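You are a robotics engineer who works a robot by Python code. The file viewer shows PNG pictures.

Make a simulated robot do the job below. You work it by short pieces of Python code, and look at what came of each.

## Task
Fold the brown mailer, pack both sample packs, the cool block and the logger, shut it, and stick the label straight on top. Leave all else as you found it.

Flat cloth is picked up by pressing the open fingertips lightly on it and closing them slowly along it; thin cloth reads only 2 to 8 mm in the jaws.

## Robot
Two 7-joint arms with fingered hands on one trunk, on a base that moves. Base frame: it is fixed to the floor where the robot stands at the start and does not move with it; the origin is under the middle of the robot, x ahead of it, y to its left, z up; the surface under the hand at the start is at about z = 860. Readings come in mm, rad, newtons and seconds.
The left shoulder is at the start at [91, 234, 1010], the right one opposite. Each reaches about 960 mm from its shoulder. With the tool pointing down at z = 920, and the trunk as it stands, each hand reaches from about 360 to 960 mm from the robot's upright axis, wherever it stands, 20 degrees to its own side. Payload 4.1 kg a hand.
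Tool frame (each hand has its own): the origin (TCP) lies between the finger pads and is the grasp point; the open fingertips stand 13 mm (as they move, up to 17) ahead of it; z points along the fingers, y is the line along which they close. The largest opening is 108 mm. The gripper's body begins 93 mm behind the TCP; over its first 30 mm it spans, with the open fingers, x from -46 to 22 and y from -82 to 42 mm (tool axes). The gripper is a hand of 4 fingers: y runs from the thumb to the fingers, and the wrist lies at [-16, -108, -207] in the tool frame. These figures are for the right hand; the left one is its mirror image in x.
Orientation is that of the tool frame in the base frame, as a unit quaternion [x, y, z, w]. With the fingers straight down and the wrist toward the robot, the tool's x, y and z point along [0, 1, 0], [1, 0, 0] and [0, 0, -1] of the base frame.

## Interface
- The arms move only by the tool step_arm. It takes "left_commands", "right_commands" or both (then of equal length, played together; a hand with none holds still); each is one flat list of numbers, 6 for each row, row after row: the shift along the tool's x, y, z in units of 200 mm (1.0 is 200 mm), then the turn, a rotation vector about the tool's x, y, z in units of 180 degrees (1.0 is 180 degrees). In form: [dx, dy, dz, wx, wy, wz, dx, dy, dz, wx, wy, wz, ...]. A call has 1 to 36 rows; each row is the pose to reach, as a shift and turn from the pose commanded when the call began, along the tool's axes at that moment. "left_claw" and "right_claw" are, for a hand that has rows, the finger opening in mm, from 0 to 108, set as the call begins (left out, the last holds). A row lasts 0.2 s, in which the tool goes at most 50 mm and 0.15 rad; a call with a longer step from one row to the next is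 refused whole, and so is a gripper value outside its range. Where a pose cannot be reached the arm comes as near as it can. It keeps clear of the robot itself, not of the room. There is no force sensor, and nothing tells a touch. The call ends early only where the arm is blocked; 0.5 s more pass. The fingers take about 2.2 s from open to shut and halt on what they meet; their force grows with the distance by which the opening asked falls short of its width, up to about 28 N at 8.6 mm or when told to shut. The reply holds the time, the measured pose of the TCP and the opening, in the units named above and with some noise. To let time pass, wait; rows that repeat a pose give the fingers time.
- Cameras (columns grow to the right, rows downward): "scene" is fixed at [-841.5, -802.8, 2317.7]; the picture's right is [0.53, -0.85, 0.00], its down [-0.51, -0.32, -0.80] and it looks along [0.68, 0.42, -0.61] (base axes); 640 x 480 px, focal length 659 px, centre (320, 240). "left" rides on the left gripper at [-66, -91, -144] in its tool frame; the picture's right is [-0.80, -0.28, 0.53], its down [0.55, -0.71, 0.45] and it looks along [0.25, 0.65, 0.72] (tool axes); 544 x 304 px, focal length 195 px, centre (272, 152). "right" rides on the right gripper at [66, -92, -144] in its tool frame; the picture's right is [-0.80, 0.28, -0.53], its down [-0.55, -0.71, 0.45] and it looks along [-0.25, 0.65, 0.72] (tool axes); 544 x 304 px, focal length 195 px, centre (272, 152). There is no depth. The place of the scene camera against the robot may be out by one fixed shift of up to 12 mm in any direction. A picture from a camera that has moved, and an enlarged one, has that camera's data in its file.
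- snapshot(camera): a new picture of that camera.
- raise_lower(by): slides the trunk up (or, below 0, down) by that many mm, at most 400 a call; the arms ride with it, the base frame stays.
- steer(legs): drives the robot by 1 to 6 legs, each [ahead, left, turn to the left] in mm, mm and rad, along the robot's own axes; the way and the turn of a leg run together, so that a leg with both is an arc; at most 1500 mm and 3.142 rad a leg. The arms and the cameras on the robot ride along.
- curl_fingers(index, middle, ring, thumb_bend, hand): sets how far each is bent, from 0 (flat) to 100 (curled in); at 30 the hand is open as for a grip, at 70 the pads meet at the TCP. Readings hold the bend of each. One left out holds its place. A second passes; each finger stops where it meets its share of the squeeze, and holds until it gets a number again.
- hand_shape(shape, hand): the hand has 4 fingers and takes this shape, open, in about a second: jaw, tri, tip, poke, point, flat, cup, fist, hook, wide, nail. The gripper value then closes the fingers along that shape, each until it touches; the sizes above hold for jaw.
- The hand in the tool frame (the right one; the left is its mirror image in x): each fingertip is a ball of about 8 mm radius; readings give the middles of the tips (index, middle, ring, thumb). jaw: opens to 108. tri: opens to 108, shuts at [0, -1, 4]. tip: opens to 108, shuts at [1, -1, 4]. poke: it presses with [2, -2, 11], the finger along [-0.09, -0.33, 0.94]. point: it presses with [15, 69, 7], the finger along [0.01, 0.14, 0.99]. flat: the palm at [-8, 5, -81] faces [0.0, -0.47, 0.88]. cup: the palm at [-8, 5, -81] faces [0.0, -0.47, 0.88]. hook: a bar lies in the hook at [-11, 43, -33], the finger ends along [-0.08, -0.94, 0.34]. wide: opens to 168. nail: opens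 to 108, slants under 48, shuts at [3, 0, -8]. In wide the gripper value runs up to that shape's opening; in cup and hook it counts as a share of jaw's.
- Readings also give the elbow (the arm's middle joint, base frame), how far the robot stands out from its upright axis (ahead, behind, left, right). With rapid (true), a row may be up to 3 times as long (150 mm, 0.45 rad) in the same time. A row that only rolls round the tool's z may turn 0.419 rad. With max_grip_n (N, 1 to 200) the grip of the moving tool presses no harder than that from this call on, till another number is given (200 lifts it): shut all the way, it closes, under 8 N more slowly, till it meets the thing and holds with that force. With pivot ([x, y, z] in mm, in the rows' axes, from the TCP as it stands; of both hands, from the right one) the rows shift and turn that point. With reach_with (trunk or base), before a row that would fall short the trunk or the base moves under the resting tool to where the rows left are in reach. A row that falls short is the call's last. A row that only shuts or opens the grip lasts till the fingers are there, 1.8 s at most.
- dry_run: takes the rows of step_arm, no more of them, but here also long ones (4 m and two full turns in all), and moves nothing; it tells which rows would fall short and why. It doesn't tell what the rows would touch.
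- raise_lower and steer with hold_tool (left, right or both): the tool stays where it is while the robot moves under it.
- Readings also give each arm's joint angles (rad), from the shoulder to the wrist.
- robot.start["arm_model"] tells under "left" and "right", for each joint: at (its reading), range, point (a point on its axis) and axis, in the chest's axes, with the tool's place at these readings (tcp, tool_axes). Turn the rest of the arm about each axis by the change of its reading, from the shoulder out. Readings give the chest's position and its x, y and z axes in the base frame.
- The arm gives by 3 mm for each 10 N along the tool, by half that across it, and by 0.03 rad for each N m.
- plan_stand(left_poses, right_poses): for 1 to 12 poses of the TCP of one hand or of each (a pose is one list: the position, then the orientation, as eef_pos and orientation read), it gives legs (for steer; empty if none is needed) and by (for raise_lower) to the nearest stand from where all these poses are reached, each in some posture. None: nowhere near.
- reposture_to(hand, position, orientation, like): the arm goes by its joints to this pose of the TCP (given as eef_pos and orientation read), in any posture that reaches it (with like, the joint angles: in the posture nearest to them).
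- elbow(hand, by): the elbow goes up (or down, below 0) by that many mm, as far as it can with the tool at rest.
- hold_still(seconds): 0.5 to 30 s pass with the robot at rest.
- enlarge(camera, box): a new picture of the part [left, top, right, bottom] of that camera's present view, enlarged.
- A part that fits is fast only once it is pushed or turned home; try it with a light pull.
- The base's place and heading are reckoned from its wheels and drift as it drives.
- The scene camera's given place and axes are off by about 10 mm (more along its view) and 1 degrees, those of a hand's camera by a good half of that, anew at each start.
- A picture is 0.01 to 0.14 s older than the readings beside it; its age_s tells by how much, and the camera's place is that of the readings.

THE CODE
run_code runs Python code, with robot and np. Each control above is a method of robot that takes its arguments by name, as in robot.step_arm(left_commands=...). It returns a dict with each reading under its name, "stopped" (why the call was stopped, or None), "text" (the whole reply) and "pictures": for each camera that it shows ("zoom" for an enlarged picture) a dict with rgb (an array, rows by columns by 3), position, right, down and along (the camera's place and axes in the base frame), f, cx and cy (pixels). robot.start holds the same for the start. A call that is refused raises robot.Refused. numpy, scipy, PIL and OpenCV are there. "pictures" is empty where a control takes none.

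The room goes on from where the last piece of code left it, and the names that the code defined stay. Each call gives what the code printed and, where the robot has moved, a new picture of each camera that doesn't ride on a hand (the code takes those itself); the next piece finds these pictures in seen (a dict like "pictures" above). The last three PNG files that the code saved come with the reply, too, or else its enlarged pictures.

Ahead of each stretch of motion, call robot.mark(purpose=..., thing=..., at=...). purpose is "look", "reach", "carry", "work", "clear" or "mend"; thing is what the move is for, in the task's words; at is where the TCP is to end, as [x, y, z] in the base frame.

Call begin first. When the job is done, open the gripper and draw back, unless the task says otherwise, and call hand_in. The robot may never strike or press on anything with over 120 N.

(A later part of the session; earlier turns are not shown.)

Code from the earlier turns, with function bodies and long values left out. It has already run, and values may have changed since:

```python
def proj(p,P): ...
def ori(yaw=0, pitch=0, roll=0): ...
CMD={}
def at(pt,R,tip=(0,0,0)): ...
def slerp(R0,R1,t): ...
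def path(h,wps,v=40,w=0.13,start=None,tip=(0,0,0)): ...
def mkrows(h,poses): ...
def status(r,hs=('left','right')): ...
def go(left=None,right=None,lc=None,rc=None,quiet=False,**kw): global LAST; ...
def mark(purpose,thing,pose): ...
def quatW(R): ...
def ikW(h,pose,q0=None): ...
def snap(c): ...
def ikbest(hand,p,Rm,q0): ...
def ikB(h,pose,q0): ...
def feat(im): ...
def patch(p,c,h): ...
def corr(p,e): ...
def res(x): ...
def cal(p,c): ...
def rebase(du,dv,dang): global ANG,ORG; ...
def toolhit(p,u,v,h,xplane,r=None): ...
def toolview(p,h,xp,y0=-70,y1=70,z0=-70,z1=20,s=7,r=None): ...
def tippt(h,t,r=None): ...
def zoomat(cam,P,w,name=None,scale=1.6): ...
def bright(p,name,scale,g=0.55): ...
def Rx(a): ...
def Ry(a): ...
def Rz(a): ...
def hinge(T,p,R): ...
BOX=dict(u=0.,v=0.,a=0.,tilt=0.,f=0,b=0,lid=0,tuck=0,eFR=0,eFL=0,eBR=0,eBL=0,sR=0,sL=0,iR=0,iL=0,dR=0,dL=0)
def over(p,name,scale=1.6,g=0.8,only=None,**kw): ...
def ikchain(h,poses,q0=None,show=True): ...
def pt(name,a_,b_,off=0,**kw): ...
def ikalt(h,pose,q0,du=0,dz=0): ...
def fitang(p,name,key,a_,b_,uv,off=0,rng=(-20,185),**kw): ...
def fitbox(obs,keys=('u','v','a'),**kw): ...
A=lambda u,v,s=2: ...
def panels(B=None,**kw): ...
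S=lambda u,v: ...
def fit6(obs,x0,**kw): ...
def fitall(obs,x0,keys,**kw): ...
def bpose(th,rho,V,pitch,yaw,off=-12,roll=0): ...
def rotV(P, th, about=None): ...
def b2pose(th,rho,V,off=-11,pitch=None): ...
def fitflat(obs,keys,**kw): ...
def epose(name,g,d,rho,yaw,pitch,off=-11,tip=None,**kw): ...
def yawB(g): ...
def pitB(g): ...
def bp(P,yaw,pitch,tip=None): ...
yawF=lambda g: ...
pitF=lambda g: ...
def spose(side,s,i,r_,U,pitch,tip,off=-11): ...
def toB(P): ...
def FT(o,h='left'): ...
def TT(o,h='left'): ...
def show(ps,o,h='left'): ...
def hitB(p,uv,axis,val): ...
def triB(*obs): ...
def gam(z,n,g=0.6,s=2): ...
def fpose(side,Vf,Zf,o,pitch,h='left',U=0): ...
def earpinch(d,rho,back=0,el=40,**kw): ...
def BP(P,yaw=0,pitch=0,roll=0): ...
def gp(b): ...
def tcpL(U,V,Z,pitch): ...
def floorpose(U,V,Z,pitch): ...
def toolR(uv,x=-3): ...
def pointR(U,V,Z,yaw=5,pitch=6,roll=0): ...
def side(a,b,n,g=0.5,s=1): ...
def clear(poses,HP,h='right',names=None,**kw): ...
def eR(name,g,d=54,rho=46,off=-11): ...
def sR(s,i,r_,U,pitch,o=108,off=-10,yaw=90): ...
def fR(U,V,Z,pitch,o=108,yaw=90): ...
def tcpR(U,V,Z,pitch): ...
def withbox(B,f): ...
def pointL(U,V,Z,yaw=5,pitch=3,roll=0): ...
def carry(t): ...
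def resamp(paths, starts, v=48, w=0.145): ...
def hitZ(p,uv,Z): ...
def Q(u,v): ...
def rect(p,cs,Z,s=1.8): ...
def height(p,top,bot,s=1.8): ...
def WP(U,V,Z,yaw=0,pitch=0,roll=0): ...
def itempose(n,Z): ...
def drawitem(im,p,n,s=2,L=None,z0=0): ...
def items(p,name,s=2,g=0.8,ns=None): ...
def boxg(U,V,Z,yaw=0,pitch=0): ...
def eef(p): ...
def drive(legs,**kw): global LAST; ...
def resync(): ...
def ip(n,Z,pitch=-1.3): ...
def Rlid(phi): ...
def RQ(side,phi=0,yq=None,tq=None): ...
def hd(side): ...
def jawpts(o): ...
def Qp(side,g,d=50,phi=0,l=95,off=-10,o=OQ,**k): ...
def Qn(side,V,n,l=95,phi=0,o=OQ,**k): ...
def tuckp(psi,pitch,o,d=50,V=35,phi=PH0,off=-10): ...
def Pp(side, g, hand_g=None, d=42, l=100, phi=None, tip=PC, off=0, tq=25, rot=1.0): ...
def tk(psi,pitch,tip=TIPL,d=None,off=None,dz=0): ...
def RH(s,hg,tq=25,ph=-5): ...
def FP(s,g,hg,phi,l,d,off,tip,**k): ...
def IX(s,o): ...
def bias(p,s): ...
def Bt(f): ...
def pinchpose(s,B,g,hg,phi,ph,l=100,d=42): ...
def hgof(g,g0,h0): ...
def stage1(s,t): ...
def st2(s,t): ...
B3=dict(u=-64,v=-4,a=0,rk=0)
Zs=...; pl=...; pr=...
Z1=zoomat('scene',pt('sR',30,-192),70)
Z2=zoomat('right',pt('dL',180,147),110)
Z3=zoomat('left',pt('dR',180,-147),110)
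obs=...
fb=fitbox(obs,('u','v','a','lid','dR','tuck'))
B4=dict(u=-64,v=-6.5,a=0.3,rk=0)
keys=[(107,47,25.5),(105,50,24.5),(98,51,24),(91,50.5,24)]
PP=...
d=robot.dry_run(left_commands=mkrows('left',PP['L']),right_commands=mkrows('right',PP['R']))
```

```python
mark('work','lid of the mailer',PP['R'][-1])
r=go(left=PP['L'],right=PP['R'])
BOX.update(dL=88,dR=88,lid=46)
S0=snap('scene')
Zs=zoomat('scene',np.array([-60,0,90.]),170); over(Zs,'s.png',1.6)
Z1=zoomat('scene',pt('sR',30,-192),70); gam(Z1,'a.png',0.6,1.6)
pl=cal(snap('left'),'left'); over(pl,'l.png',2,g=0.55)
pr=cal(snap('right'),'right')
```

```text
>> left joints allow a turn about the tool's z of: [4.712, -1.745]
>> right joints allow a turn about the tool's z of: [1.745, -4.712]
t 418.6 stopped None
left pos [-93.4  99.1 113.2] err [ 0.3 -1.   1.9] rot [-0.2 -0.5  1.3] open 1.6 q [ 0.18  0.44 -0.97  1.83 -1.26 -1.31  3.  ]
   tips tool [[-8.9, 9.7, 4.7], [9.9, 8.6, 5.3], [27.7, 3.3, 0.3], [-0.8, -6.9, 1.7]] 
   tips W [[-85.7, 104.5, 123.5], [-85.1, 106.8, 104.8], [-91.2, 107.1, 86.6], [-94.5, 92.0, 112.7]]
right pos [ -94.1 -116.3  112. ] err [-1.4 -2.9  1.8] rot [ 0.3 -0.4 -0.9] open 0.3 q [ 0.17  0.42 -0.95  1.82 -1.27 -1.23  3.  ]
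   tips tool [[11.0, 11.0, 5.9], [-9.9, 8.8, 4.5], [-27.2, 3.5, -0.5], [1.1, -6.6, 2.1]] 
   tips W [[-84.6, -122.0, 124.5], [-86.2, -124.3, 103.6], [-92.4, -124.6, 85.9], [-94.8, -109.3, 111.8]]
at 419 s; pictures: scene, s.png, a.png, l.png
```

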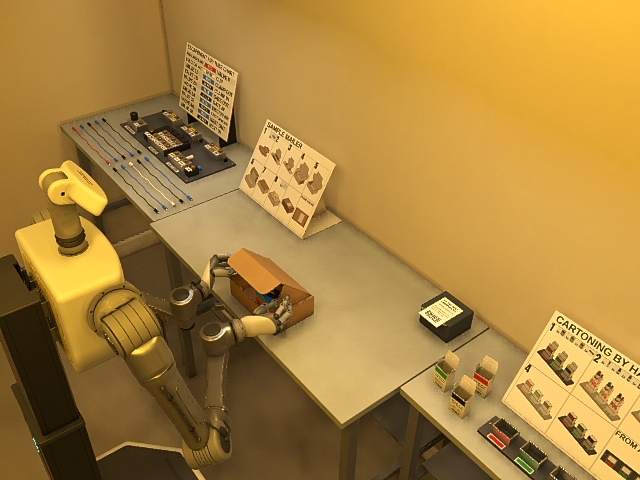

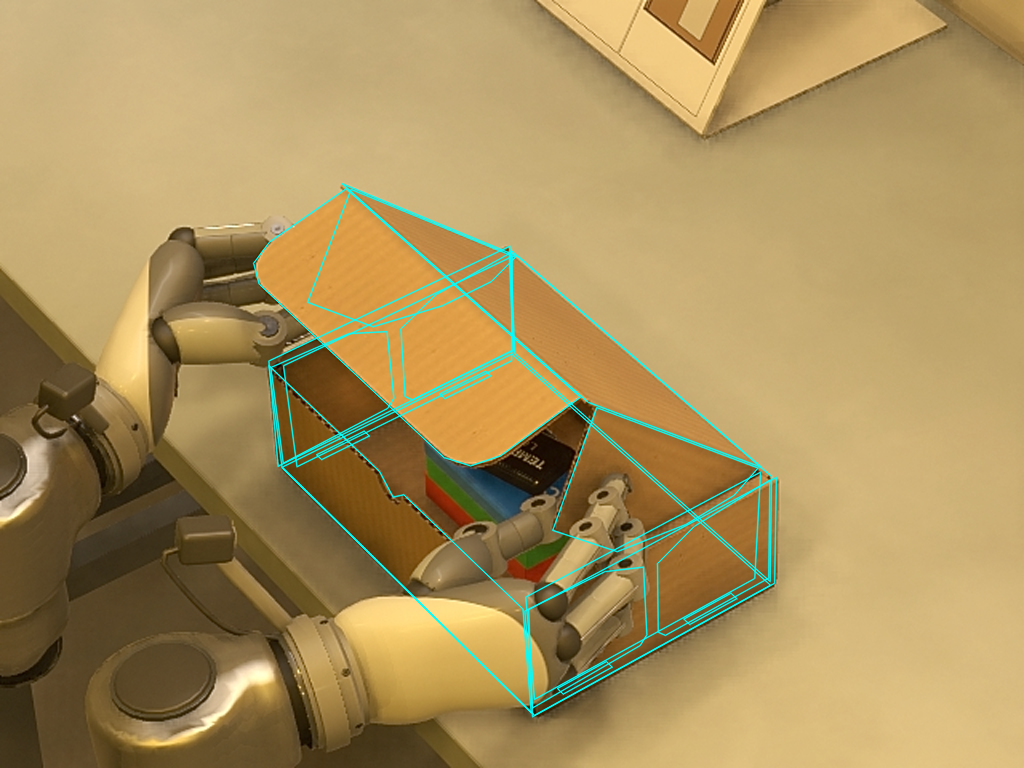

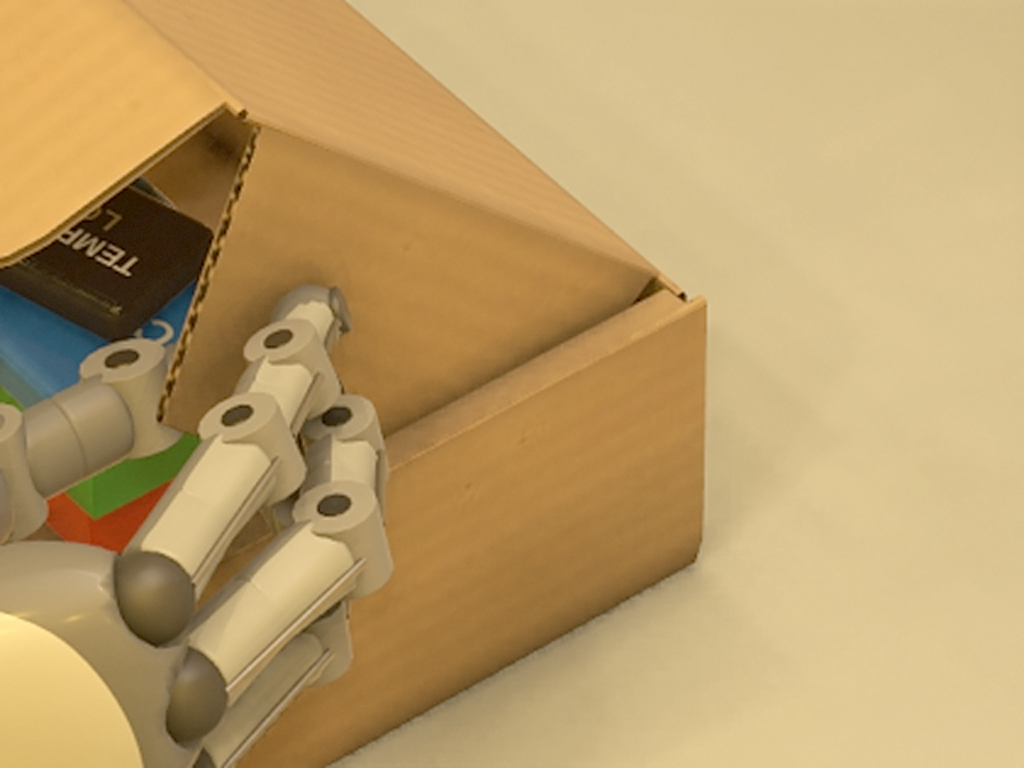

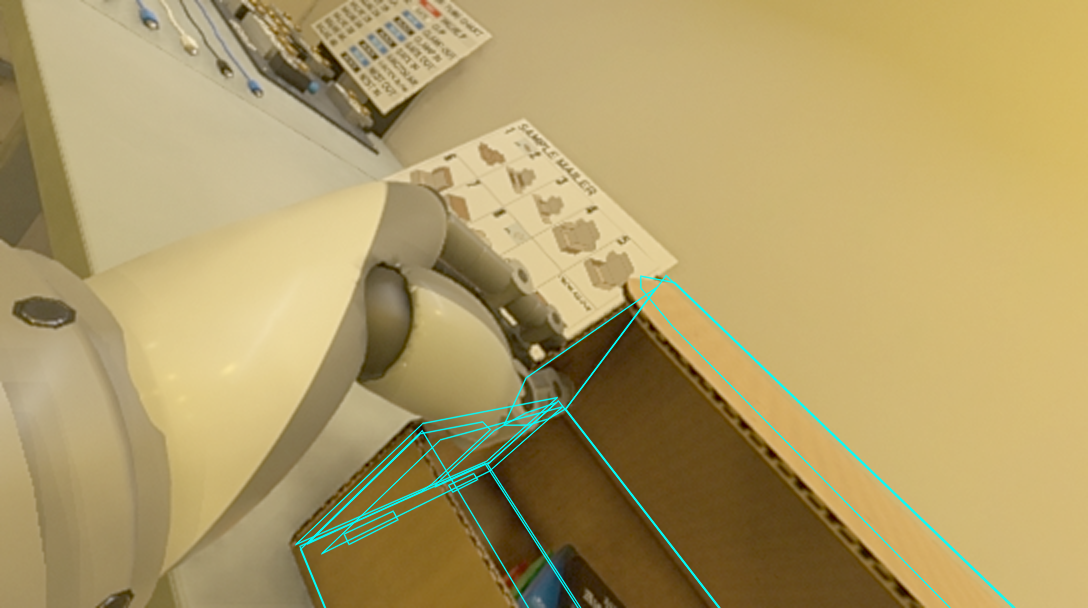

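```python
BOX.update(u=-63.4,v=-9.2,a=0.8,lid=46.8,tuck=60,dL=89,dR=89,rk=0)
def J3(phi,psi,l=105,d=37,fo=9.5,to=9.5,V=0,o=None):
    Pf=pt('lid',151+l,V-6.8,-fo,lid=phi); Pt=pt('tuck',301+d,V,-to,lid=phi,tuck=psi)
    q=Rz(-BOX['a'])@(Pf-Pt); dist=np.hypot(q[0],q[2]); oo=np.sqrt(dist**2-1.6**2)-13.8
    pitch=np.degrees(np.arctan2(q[2],q[0])+np.arctan2(1.6,oo+13.8))
    R=ori(BOX['a'],pitch,0); o=oo if o is None else o
    return at(Pf,R,FT(o,'right')),oo,pitch
for phi,psi in((47,60),(48,80),(49,100),(50,115),(60,115),(70,115)):
    p,o,pi=J3(phi,psi); print(phi,psi,toB(p[0]).round(1),round(o,1),round(pi,1),clear([p],jawpts(o),lid=phi,tuck=psi))
def handgap(pa,oa,pb,ob):
    Ha=jawpts(oa).copy(); Ha[:,0]*=-1; Hb=jawpts(ob)
    Xa=pa[0]+Ha[:,:3]@pa[1].T; Xb=pb[0]+Hb[:,:3]@pb[1].T
    D=np.linalg.norm(Xa[:,None]-Xb[None],axis=2)-Ha[:,3][:,None]-Hb[:,3][None]; i=np.unravel_index(D.argmin(),D.shape)
    return round(D.min()),int(i[0]),int(i[1])
c=CMD['right']; Rb=Rz(BOX['a'])
W0=(c[0]+Rb@np.array([-2,0,1.]),c[1]); W0b=(c[0]+Rb@np.array([-8,-1,3.]),c[1])
W1=(c[0]+Rb@np.array([-44,-4,8.]),RH('R',61,25,18))
W2=(c[0]+Rb@np.array([-50,-62,22.]),RH('R',48,33,8))
PA=[W0,W0b]+path('right',[W1,W2],v=24,start=W0b)
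for k,p in enumerate(PA): print(k,clear([p],jawpts(min(36,8+10*k))),handgap(CMD['left'],2,p,36))
G3,o3,_=J3(47,60,o=80)
W3=(c[0]+Rb@np.array([-25,-70,100.]),slerp(W2[1],G3[1],0.45))
W4=(G3[0]+Rb@np.array([6,-25,52.]),slerp(W2[1],G3[1],0.88))
W5=(G3[0]+Rb@np.array([4,0,14.]),G3[1])
PB=path('right',[W3,W4,W5],v=40,w=0.14,start=W2)+[(G3[0]+Rb@np.array([1,0,5.]),G3[1]),G3]
for k,p in enumerate(PB): print(k,clear([p],jawpts(min(80,40+8*k))),handgap(CMD['left'],2,p,80))
d=robot.dry_run(right_commands=mkrows('right',PA+PB)); print(d['text'][:600])
```

```text
47 60 [-33.1   3.2 171.3] 67.8 -14.5 {'lid': (-0.1, 0, 0), 'tuck': (-0.6, 0, 9)}
48 80 [-33.9   3.2 162.8] 62.7 -4.5 {'lid': (-0.1, 0, 1), 'tuck': (-0.6, 0, 9)}
49 100 [-32.3   3.2 155.2] 55.2 5.4 {'lid': (-0.2, 0, 0), 'tuck': (-0.6, 0, 9)}
50 115 [-30.1   3.2 150.1] 48.3 12.9 {'lid': (-0.2, 0, 0), 'tuck': (-0.5, 0, 9)}
60 115 [-41.1   3.2 130.6] 48.3 22.9 {'lid': (-0.2, 0, 0), 'tuck': (-0.5, 0, 9)}
70 115 [-48.5   3.2 109.5] 48.3 32.9 {'f': (8.4, 0, 9), 'lid': (-0.2, 0, 0), 'tuck': (-0.5, 0, 9)}
0 {'f': (14.1, 0, 11), 'eFR': (3.5, 0, 2), 'dR': (-6.7, 0, 0), 'sR': (-2.0, 0, 2), 'iR': (2.5, 0, 2)} (87, 17, 17)
1 {'f': (17.5, 0, 10), 'eFR': (8.3, 0, 2), 'dR': (-1.2, 0, 0), 'sR': (3.0, 0, 2), 'iR': (8.7, 0, 2)} (88, 17, 17)
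2 {'f': (21.2, 0, 10), 'eFR': (13.8, 0, 2), 'dR': (4.2, 0, 0), 'sR': (9.2, 0, 2), 'iR': (15.4, 0, 2)} (98, 17, 17)
3 {'f': (20.8, 0, 2), 'eFR': (18.8, 0, 2), 'dR': (10.9, 0, 0), 'sR': (14.8, 0, 2), 'iR': (21.2, 0, 2)} (111, 17, 17)
4 {'dR': (21.0, 0, 9)} (142, 18, 18)
5 {} (171, 18, 18)
6 {} (199, 18, 18)
0 {} (199, 18, 10)
1 {} (203, 18, 9)
2 {} (209, 18, 9)
3 {} (215, 18, 9)
4 {} (223, 18, 9)
5 {} (201, 18, 9)
6 {} (181, 18, 9)
7 {} (162, 18, 9)
8 {} (147, 18, 9)
9 {} (134, 18, 9)
10 {} (122, 18, 9)
11 {'lid': (12.5, 0, 0), 'tuck': (17.6, 0, 9)} (100, 9, 0)
12 {'lid': (3.9, 0, 0), 'tuck': (9.9, 0, 9)} (95, 9, 0)
13 {'lid': (-0.4, 0, 1), 'tuck': (5.4, 0, 9)} (92, 9, 0)
every row is in reach
right fingertips at the last pose, as now bent (base frame): [[379.0, 163.0, 1025.0], [371.0, 143.0, 1028.0], [361.0, 129.0, 1033.0], [360.0, 159.0, 1034.0]]
at 419 s; pictures: scene
```

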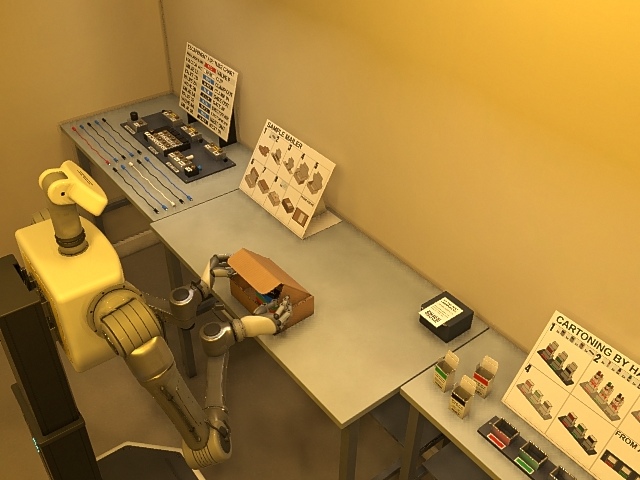

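```python
PA[0]=(c[0]+Rb@np.array([-1,0,2.5]),c[1]); PA[1]=(c[0]+Rb@np.array([-7,-1,4.]),c[1])
mark('clear','right side flap of the mailer',PA[-1])
r=go(right=PA,rc=36)
status(r,['left'])
S0=snap('scene')
Zs=zoomat('scene',np.array([-60,0,90.]),170); over(Zs,'s.png',1.6)
pr=cal(snap('right'),'right'); over(pr,'r.png',2,g=0.6)
```

```text
>> right joints allow a turn about the tool's z of: [1.222, -5.934]
t 420.5 stopped None
right pos [-144.2 -177.3  133.7] err [-2.4 -1.2  1.5] rot [ 0.1 -0.1  0.1] open 37.0 q [ 0.13  0.78 -0.91  2.35 -0.61 -1.21  2.48]
   tips tool [[7.9, 25.3, 4.6], [-10.5, 26.1, 4.2], [-28.3, 26.1, 0.0], [-1.7, -26.0, 2.7]] 
   tips W [[-121.8, -190.3, 141.0], [-126.6, -197.8, 124.9], [-134.4, -206.8, 111.0], [-160.3, -157.3, 128.6]]
t 420.5 stopped None
left pos [-94.6  99.3 113.3] err [-0.8 -0.7  2. ] rot [ 0.1 -0.4  0.7] open 1.0 q [ 0.18  0.44 -0.97  1.84 -1.26 -1.3   3.  ]
   tips tool [[-8.9, 9.1, 5.4], [8.9, 6.5, 5.0], [27.9, 1.6, -0.3], [-1.1, -7.2, 2.6]] 
   tips W [[-86.3, 103.8, 123.4], [-87.2, 105.0, 105.5], [-93.5, 106.1, 86.2], [-95.0, 91.6, 112.9]]
at 420 s; pictures: scene, s.png, r.png
```

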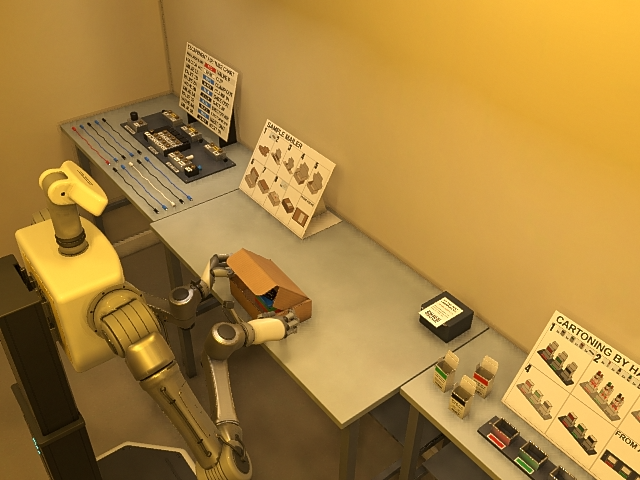

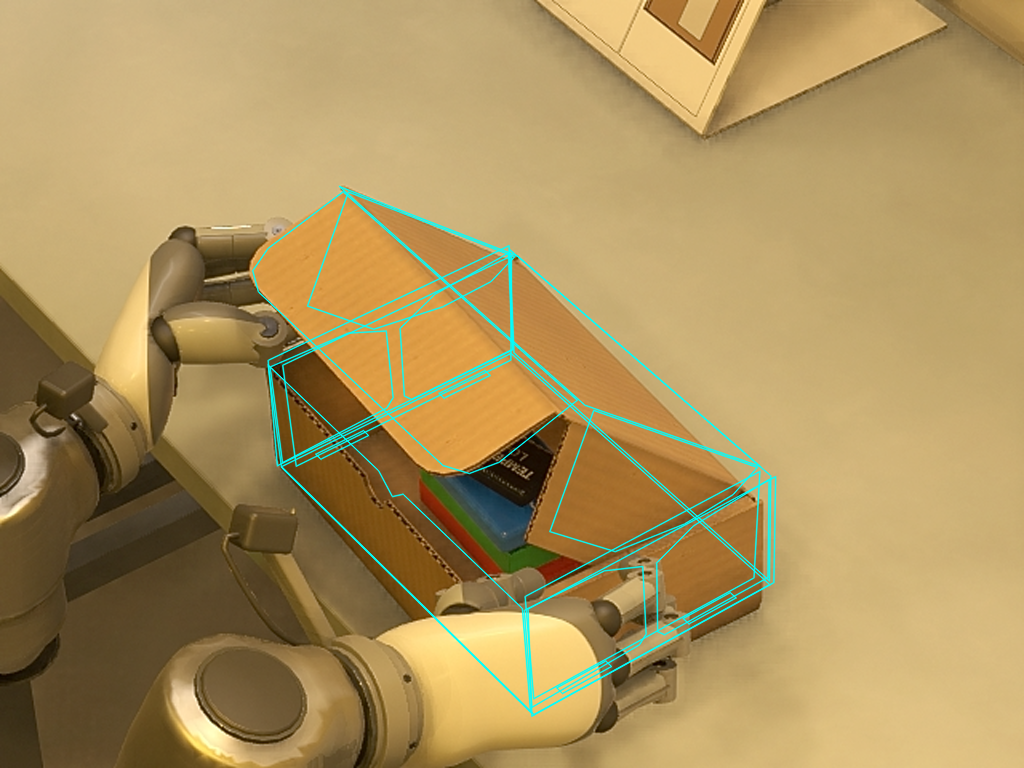

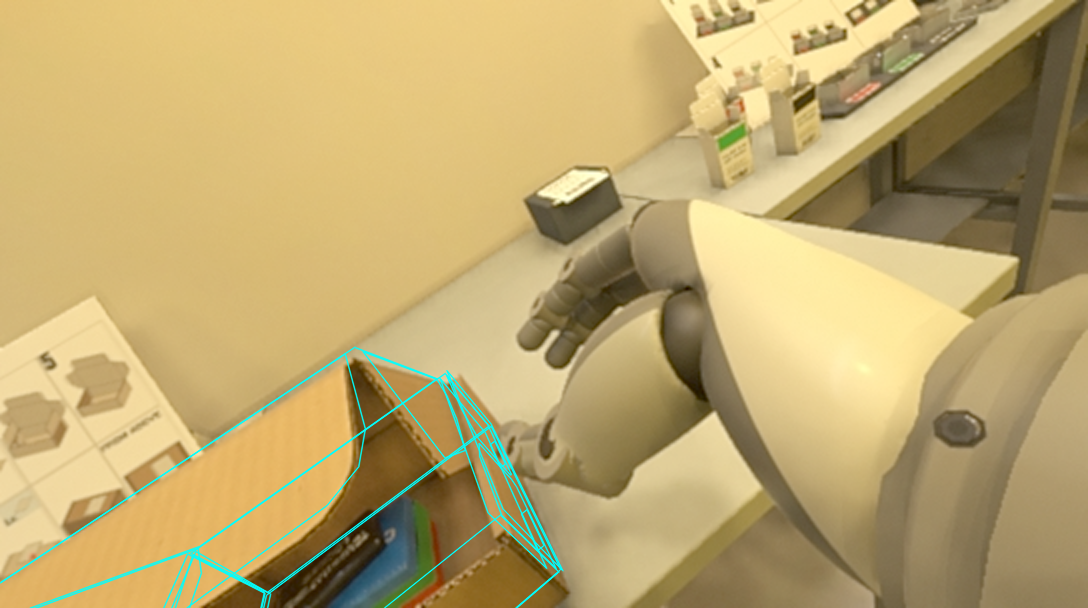

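```python
pl=cal(snap('left'),'left')
obs=[(Zs,'sL',-78,192,S(270,364)),(Zs,'sR',78,-116.5,S(759,606)),(Zs,'sR',78,-192,S(760,503)),
(Zs,'lid',301,-107,S(563,416)),(Zs,'lid',301,107,S(345,189)),(pr,'lid',301,-107,A(350,362)),(Zs,'dR',271,-172,S(526,542)),(pr,'dR',271,-172,A(445,475)),(Zs,'tuck',364,96,S(251,268)),(Zs,'tuck',364,-96,S(444,472)),(pr,'f',-151,-115,A(500,535)),(Zs,'f',-141,0,S(378,502))]
fb=fitbox(obs,('u','v','a','lid','dR','tuck')); BOX.update(fb)
over(Zs,'s.png',1.6);over(pr,'r.png',2,g=0.6);over(pl,'l.png',2,g=0.6)
print([pt('base',a_,b_).round() for a_ in(-79,79) for b_ in (-119,119)])
```

```text
{'u': np.float64(-71.1), 'v': np.float64(-13.5), 'a': np.float64(-3.3), 'lid': np.float64(45.8), 'dR': np.float64(87.8), 'tuck': np.float64(58.9)} res [2.2 1.  2.6 0.9 1.9 3.3 1.  1.  2.2 2.5 3.7 1.8]
[array([-157., -128.,    2.]), array([-143.,  110.,    2.]), array([   1., -137.,    2.]), array([ 15., 101.,   2.])]
at 420 s; pictures: s.png, r.png, l.png
```

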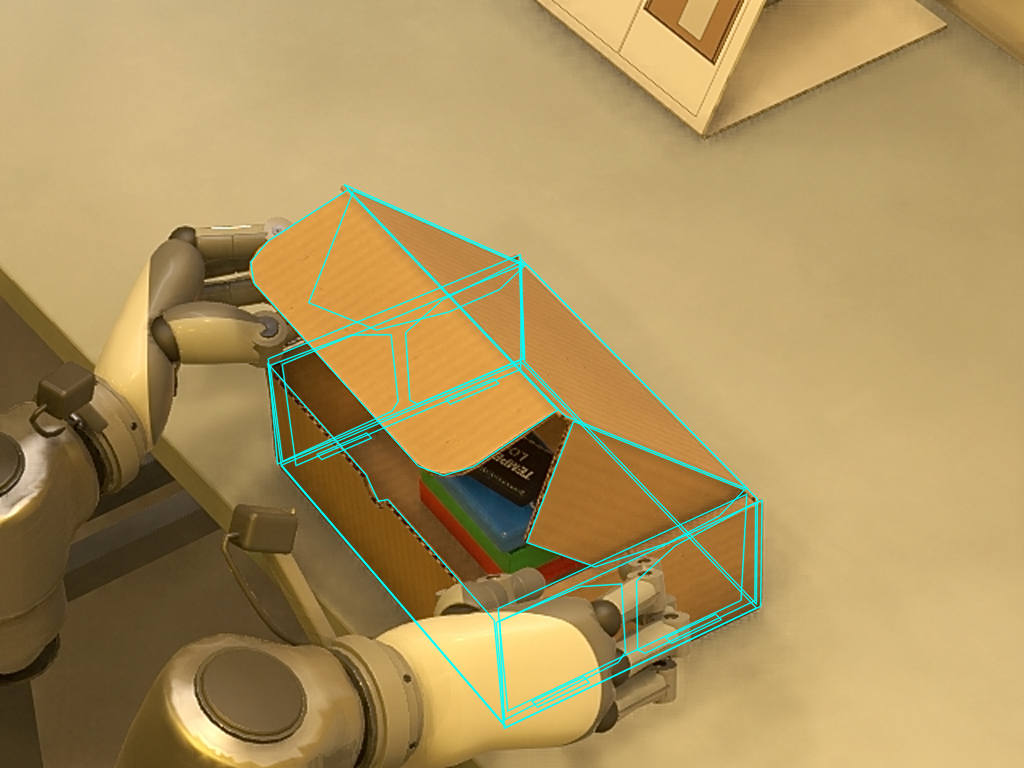

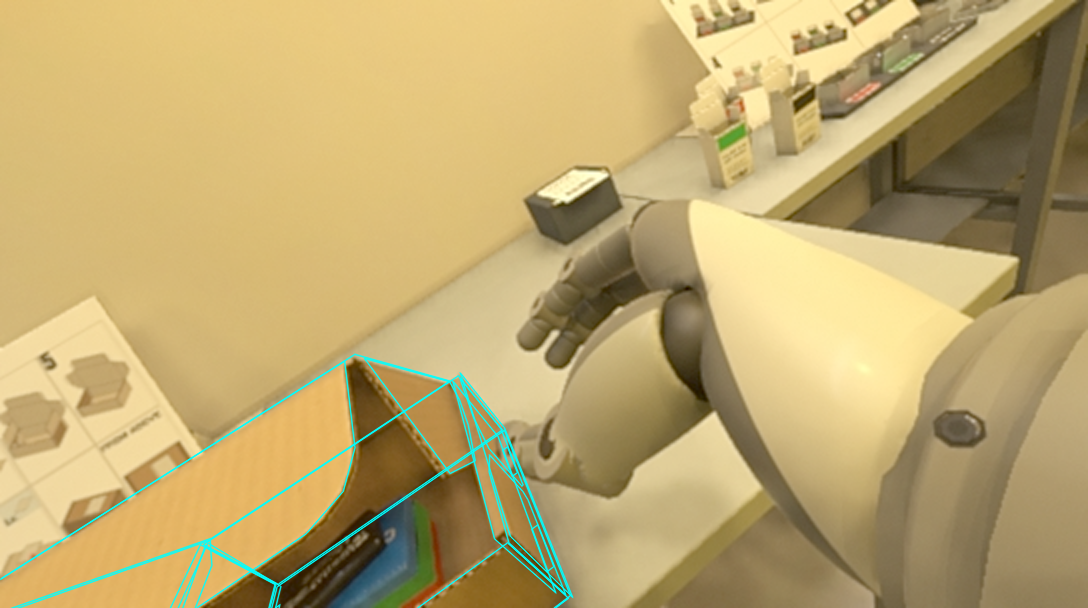

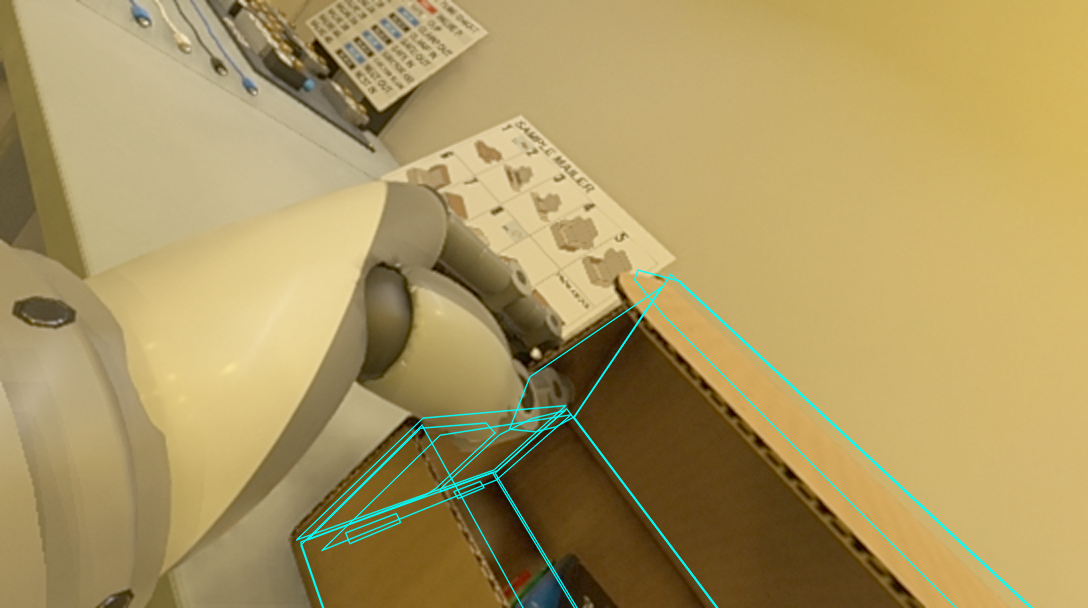

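```python
BOX.update(lid=46.3,v=-12.5)
Rb=Rz(BOX['a']); c=CMD['right']
G3,o3,_=J3(47.5,62); G3=bias(G3,'R'); G3=(G3[0]+[1.5,0,0],G3[1]); print(o3)
W3=(c[0]+np.array([18,-12,82.]),slerp(c[1],G3[1],0.45))
W4=(G3[0]+Rb@np.array([3,-25,55.]),slerp(c[1],G3[1],0.88))
W5=(G3[0]+Rb@np.array([0,0,17.]),G3[1])
PB=path('right',[W3,W4,W5],v=40,w=0.14)+[(G3[0]+Rb@np.array([0,0,6.]),G3[1]),G3]
for k,p in enumerate(PB): print(k,clear([p],jawpts(min(68,40+8*k))),handgap(CMD['left'],2,p,68))
d=robot.dry_run(right_commands=mkrows('right',PB)); print(d['text'][:300])
if d['text'].startswith('every row'):
    mark('reach','lid and tuck flap of the mailer',PB[-1])
    r=go(right=PB,rc=68,max_grip_n=20); status(r,['left'])
    S0=snap('scene')
    Zs=zoomat('scene',np.array([-70,0,100.]),170); over(Zs,'s.png',1.6)
    pr=cal(snap('right'),'right'); over(pr,'r.png',2,g=0.6)
    pl=cal(snap('left'),'left'); over(pl,'l.png',2,g=0.6)
```

```text
67.39234926633046
0 {} (203, 18, 10)
1 {} (208, 18, 10)
2 {} (214, 18, 9)
3 {} (220, 18, 9)
4 {} (228, 18, 9)
5 {} (205, 18, 9)
6 {} (182, 18, 9)
7 {} (162, 18, 9)
8 {} (145, 18, 9)
9 {} (132, 18, 9)
10 {} (120, 18, 9)
11 {'lid': (10.4, 0, 0), 'tuck': (10.1, 0, 9)} (100, 9, 0)
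12 {'lid': (2.5, 0, 1), 'tuck': (-0.5, 0, 9)} (94, 9, 0)
13 {'lid': (-1.9, 0, 0), 'tuck': (-6.3, 0, 9)} (91, 9, 0)
every row is in reach
right fingertips at the last pose, as now bent (base frame): [[391.0, 155.0, 1020.0], [385.0, 138.0, 1020.0], [379.0, 121.0, 1024.0], [341.0, 165.0, 1033.0]]
>> right joints allow a turn about the tool's z of: [2.094, -4.363]
t 424.9 stopped None
right pos [-102.9   -6.6  170.5] err [ 0.4 -1.2  1.9] rot [ 0.1 -0.2  0.1] open 67.5 q [ 1.19  0.54 -1.1   2.08  0.93 -1.82  1.64]
   tips tool [[9.0, 42.1, 4.6], [-9.5, 41.7, 4.4], [-28.6, 42.4, 0.3], [-4.5, -41.8, 3.7]] 
   tips W [[-62.4, 0.3, 156.7], [-63.8, -18.2, 156.9], [-63.2, -37.4, 160.7], [-144.6, -8.8, 176.2]]
t 424.9 stopped None
left pos [-94.6  99.4 111.7] err [-0.8 -0.7  0.4] rot [ 0.  -0.4  0.4] open 1.9 q [ 0.18  0.45 -0.98  1.84 -1.25 -1.3   3.  ]
   tips tool [[-8.9, 9.1, 5.4], [9.9, 7.4, 5.1], [27.9, 1.6, -0.3], [-1.1, -7.2, 2.6]] 
   tips W [[-86.3, 103.9, 121.8], [-86.8, 106.0, 103.1], [-93.5, 106.2, 84.6], [-95.1, 91.7, 111.3]]
at 425 s; pictures: scene, s.png, r.png, l.png
```

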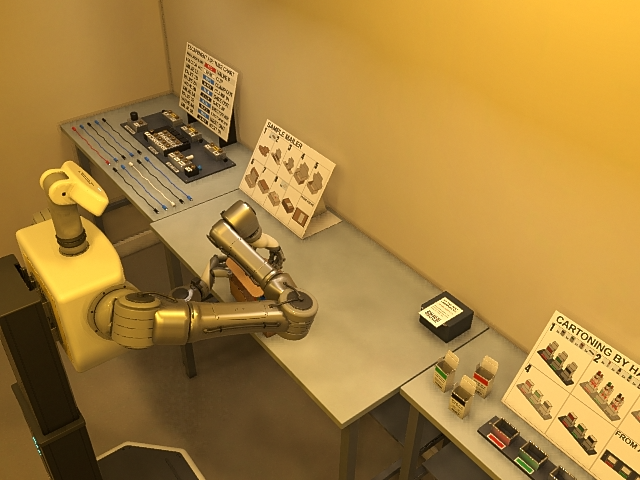

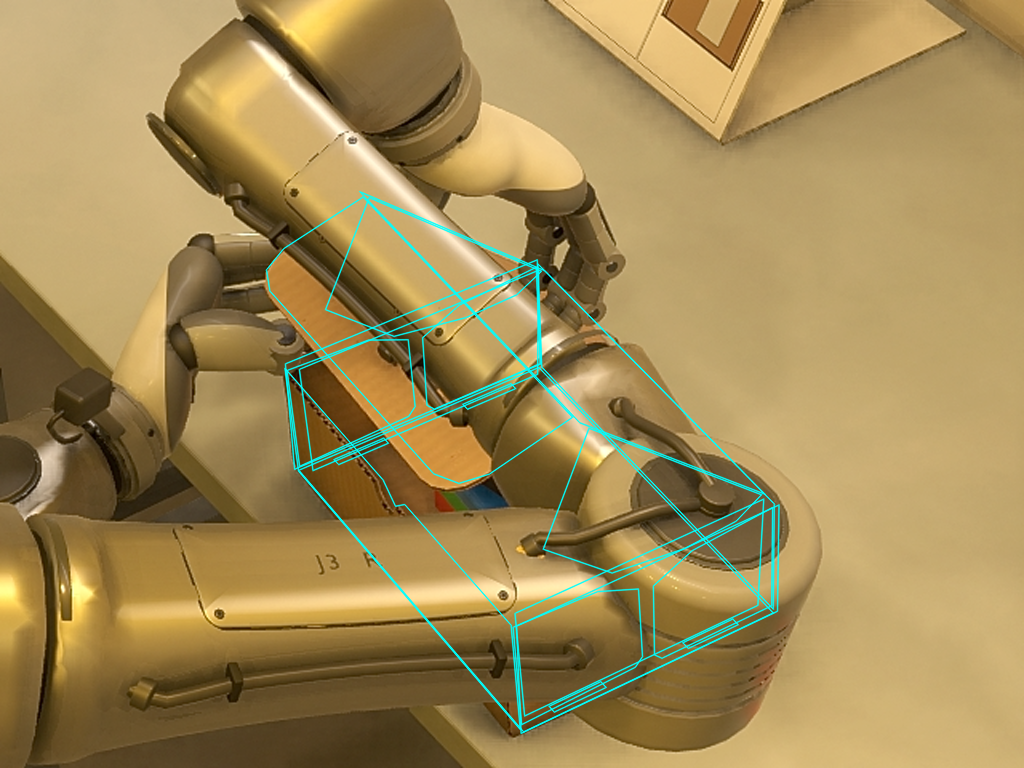

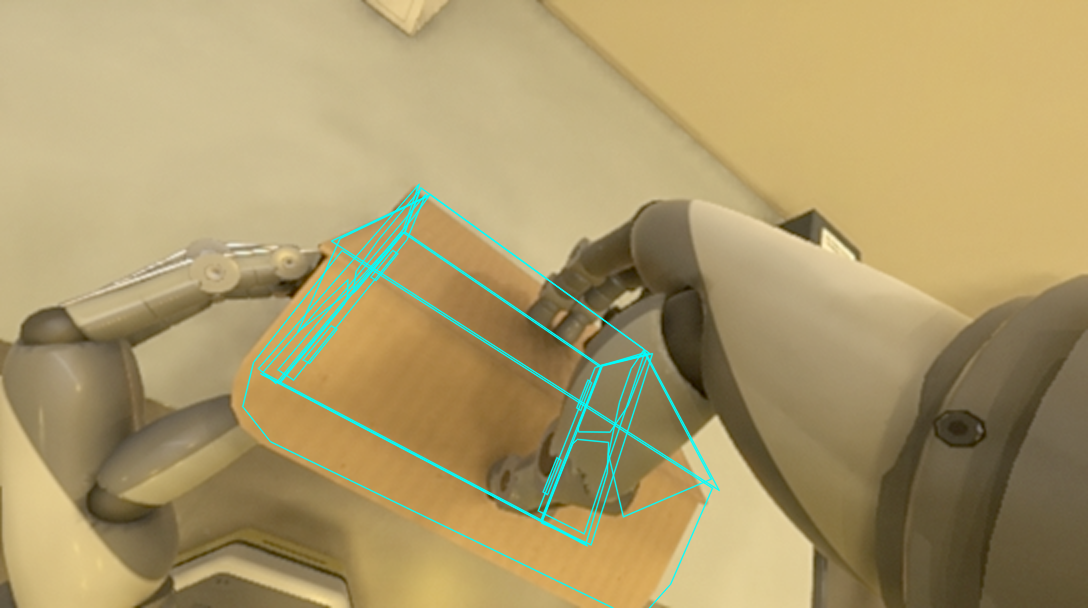

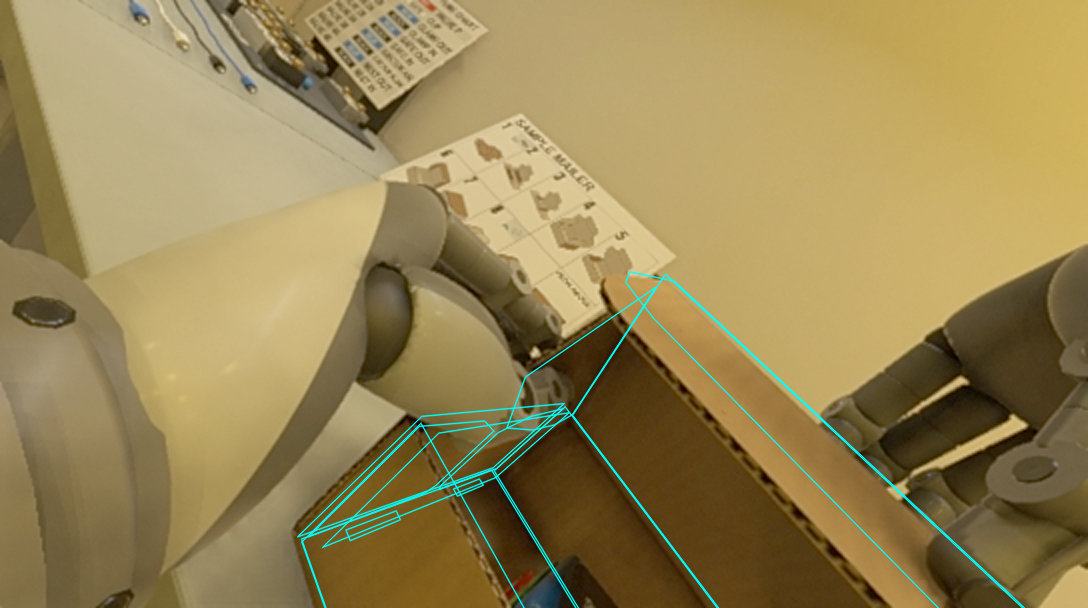

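```python
BOX.update(u=-72,lid=47.5,tuck=65)
for yaw in(-90,-85,-82,-78):
    p=BP((90,0,52),yaw); H=jawpts(90).copy(); H[:,0]*=-1; X=p[0]+H[:,:3]@p[1].T
    print(yaw,[toB(X[i]).round(1).tolist() for i in(0,9)],clear([p],jawpts(90),h='left'),handgap(p,90,CMD['right'],68))
c=CMD['left']
L1=(c[0]+np.array([-44,6,10.]),withbox(dict(a=0.3),lambda:RH('L',61,25,18)))
L2=(c[0]+np.array([-46,66,24.]),withbox(dict(a=0.3),lambda:RH('L',46,33,8)))
LA=[c,(c[0]+np.array([-6,1,4.]),c[1])]; LA+=path('left',[L1,L2],v=24,start=LA[-1])
for k,p in enumerate(LA): print(k,clear([p],jawpts(36),h='left'),handgap(p,36,CMD['right'],68))
BS=BP((91.5,0,52),-83)
L3=(BP((30,205,135))[0],slerp(L2[1],BS[1],0.38))
L4=(BP((135,110,125))[0],slerp(L2[1],BS[1],0.75))
L5=(BP((118,10,75))[0],BS[1])
LB=path('left',[L3,L4,L5],v=42,w=0.145,start=L2)+[BP((101,2,57),-83),BS]
for k,p in enumerate(LB): print(k,clear([p],jawpts(min(90,40+8*k)),h='left'),handgap(p,90,CMD['right'],68),(p[0]+p[1]@np.array([16,-108,-207])).round())
d=robot.dry_run(left_commands=mkrows('left',LA+LB)); print(d['text'][:600])
print(r['right_elbow'] if 'right_elbow' in r else [k for k in r.keys()])
```

```text
-90 [[81.0, -52.5, 48.0], [93.0, 51.3, 49.0]] {'b': (-7.3, 0, 3), 'lid': (-3.8, 0, 3)} (29, 15, 5)
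-85 [[85.6, -53.1, 48.0], [88.5, 51.4, 49.0]] {'b': (-2.0, 0, 3), 'lid': (0.1, 0, 3)} (26, 16, 5)
-82 [[88.4, -53.2, 48.0], [85.8, 51.2, 49.0]] {'b': (-2.6, 0, 10), 'lid': (-1.4, 0, 10)} (24, 16, 5)
-78 [[92.1, -53.2, 48.0], [82.3, 50.8, 49.0]] {'b': (-6.5, 0, 10), 'lid': (-4.8, 0, 10), 'tuck': (21.6, 0, 18)} (21, 16, 5)
0 {'f': (11.5, 0, 11), 'eFL': (20.8, 0, 2), 'dL': (9.7, 0, 9), 'sL': (14.6, 0, 2), 'iL': (21.0, 0, 11)} (82, 9, 0)
1 {'f': (18.1, 0, 11), 'eFL': (22.2, 0, 2), 'dL': (9.0, 0, 9), 'sL': (17.1, 0, 2), 'iL': (23.9, 0, 10)} (83, 9, 0)
2 {'f': (22.2, 0, 10), 'eFL': (24.2, 0, 2), 'dL': (7.8, 0, 9), 'sL': (19.7, 0, 2)} (90, 10, 9)
3 {'dL': (17.9, 0, 9), 'sL': (22.4, 0, 2)} (92, 9, 9)
4 {'dL': (16.9, 0, 9)} (104, 9, 9)
5 {'dL': (24.7, 0, 9)} (116, 9, 9)
6 {} (130, 9, 9)
7 {} (132, 18, 18)
0 {} (131, 18, 18) [-338.  236.  205.]
1 {} (131, 18, 18) [-315.  257.  206.]
2 {} (132, 18, 18) [-291.  277.  208.]
3 {} (135, 18, 18) [-265.  296.  212.]
4 {} (140, 18, 18) [-238.  314.  218.]
5 {} (146, 18, 18) [-209.  329.  224.]
6 {} (154, 18, 18) [-179.  343.  231.]
7 {} (147, 18, 18) [-150.  337.  238.]
8 {} (142, 18, 18) [-121.  328.  245.]
9 {} (134, 0, 5) [-91. 318. 253.]
10 {} (128, 3, 5) [-62. 304. 262.]
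11 {} (122, 3, 5) [-32. 289. 271.]
12 {} (119, 5, 5) [ -3. 271. 279.]
13 {} (115, 7, 5) [ 26. 251. 288.]
14 {} (96, 7, 5) [ 34. 224. 288.]
15 {} (80, 7, 5) [ 41. 196. 287.]
16 {} (65, 13, 5) [ 47. 165. 286.]
17 {} (57, 13, 5) [ 52. 133. 284.]
18 {} (44, 18, 7) [ 55. 100. 282.]
19 {'b': (9.4, 0, 10), 'lid': (9.7, 0, 10)} (35, 16, 5) [ 38.  93. 264.]
20 {'b': (-0.1, 0, 10), 'lid': (0.9, 0, 10)} (26, 16, 5) [ 28.  91. 259.]
every row is in reach
left fingertips at the last pose, as now bent (base frame): [[468.0, 98.0, 906.0], [487.0, 95.0, 906.0], [506.0, 95.0, 911.0], [481.0, 112.0, 909.0]]
[139.8, -125.7, 1171.9]
at 425 s; pictures: scene
```

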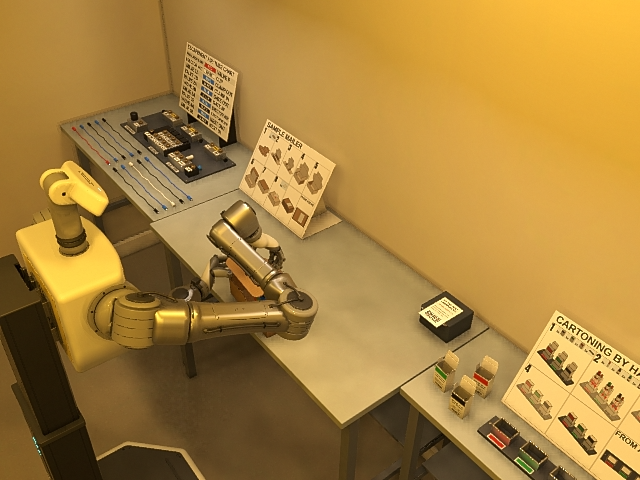

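```python
mark('clear','left side flap of the mailer',LA[-1])
r=go(left=LA,lc=36); status(r,['right'])
S0=snap('scene')
Zs=zoomat('scene',np.array([-70,0,100.]),170); over(Zs,'s.png',1.6)
pr=cal(snap('right'),'right'); over(pr,'r.png',2,g=0.7)
pl=cal(snap('left'),'left'); over(pl,'l.png',2,g=0.6)
```

```text
>> left joints allow a turn about the tool's z of: [5.934, -1.222]
t 428.2 stopped None
left pos [-140.1  165.   134.8] err [-0.3 -1.  -0.5] rot [ 0.2 -0.1 -0.1] open 36.1 q [ 0.13  0.85 -0.92  2.36 -0.62 -1.22  2.54]
   tips tool [[-8.3, 25.8, 4.4], [9.3, 25.8, 4.3], [28.3, 25.4, 0.1], [2.0, -25.9, 3.3]] 
   tips W [[-117.2, 177.9, 142.7], [-122.0, 184.7, 127.2], [-130.3, 194.0, 112.3], [-156.2, 145.2, 128.9]]
t 428.2 stopped None
right pos [-102.8   -6.   170.2] err [ 0.6 -0.6  1.6] rot [0.  0.  0.2] open 69.5 q [ 1.18  0.54 -1.1   2.08  0.92 -1.81  1.64]
   tips tool [[9.0, 42.1, 4.6], [-9.5, 41.7, 4.4], [-28.6, 42.4, 0.3], [-4.5, -41.8, 3.7]] 
   tips W [[-62.4, 0.9, 156.2], [-63.7, -17.6, 156.5], [-63.1, -36.7, 160.3], [-144.5, -8.3, 176.1]]
at 428 s; pictures: scene, s.png, r.png, l.png
```

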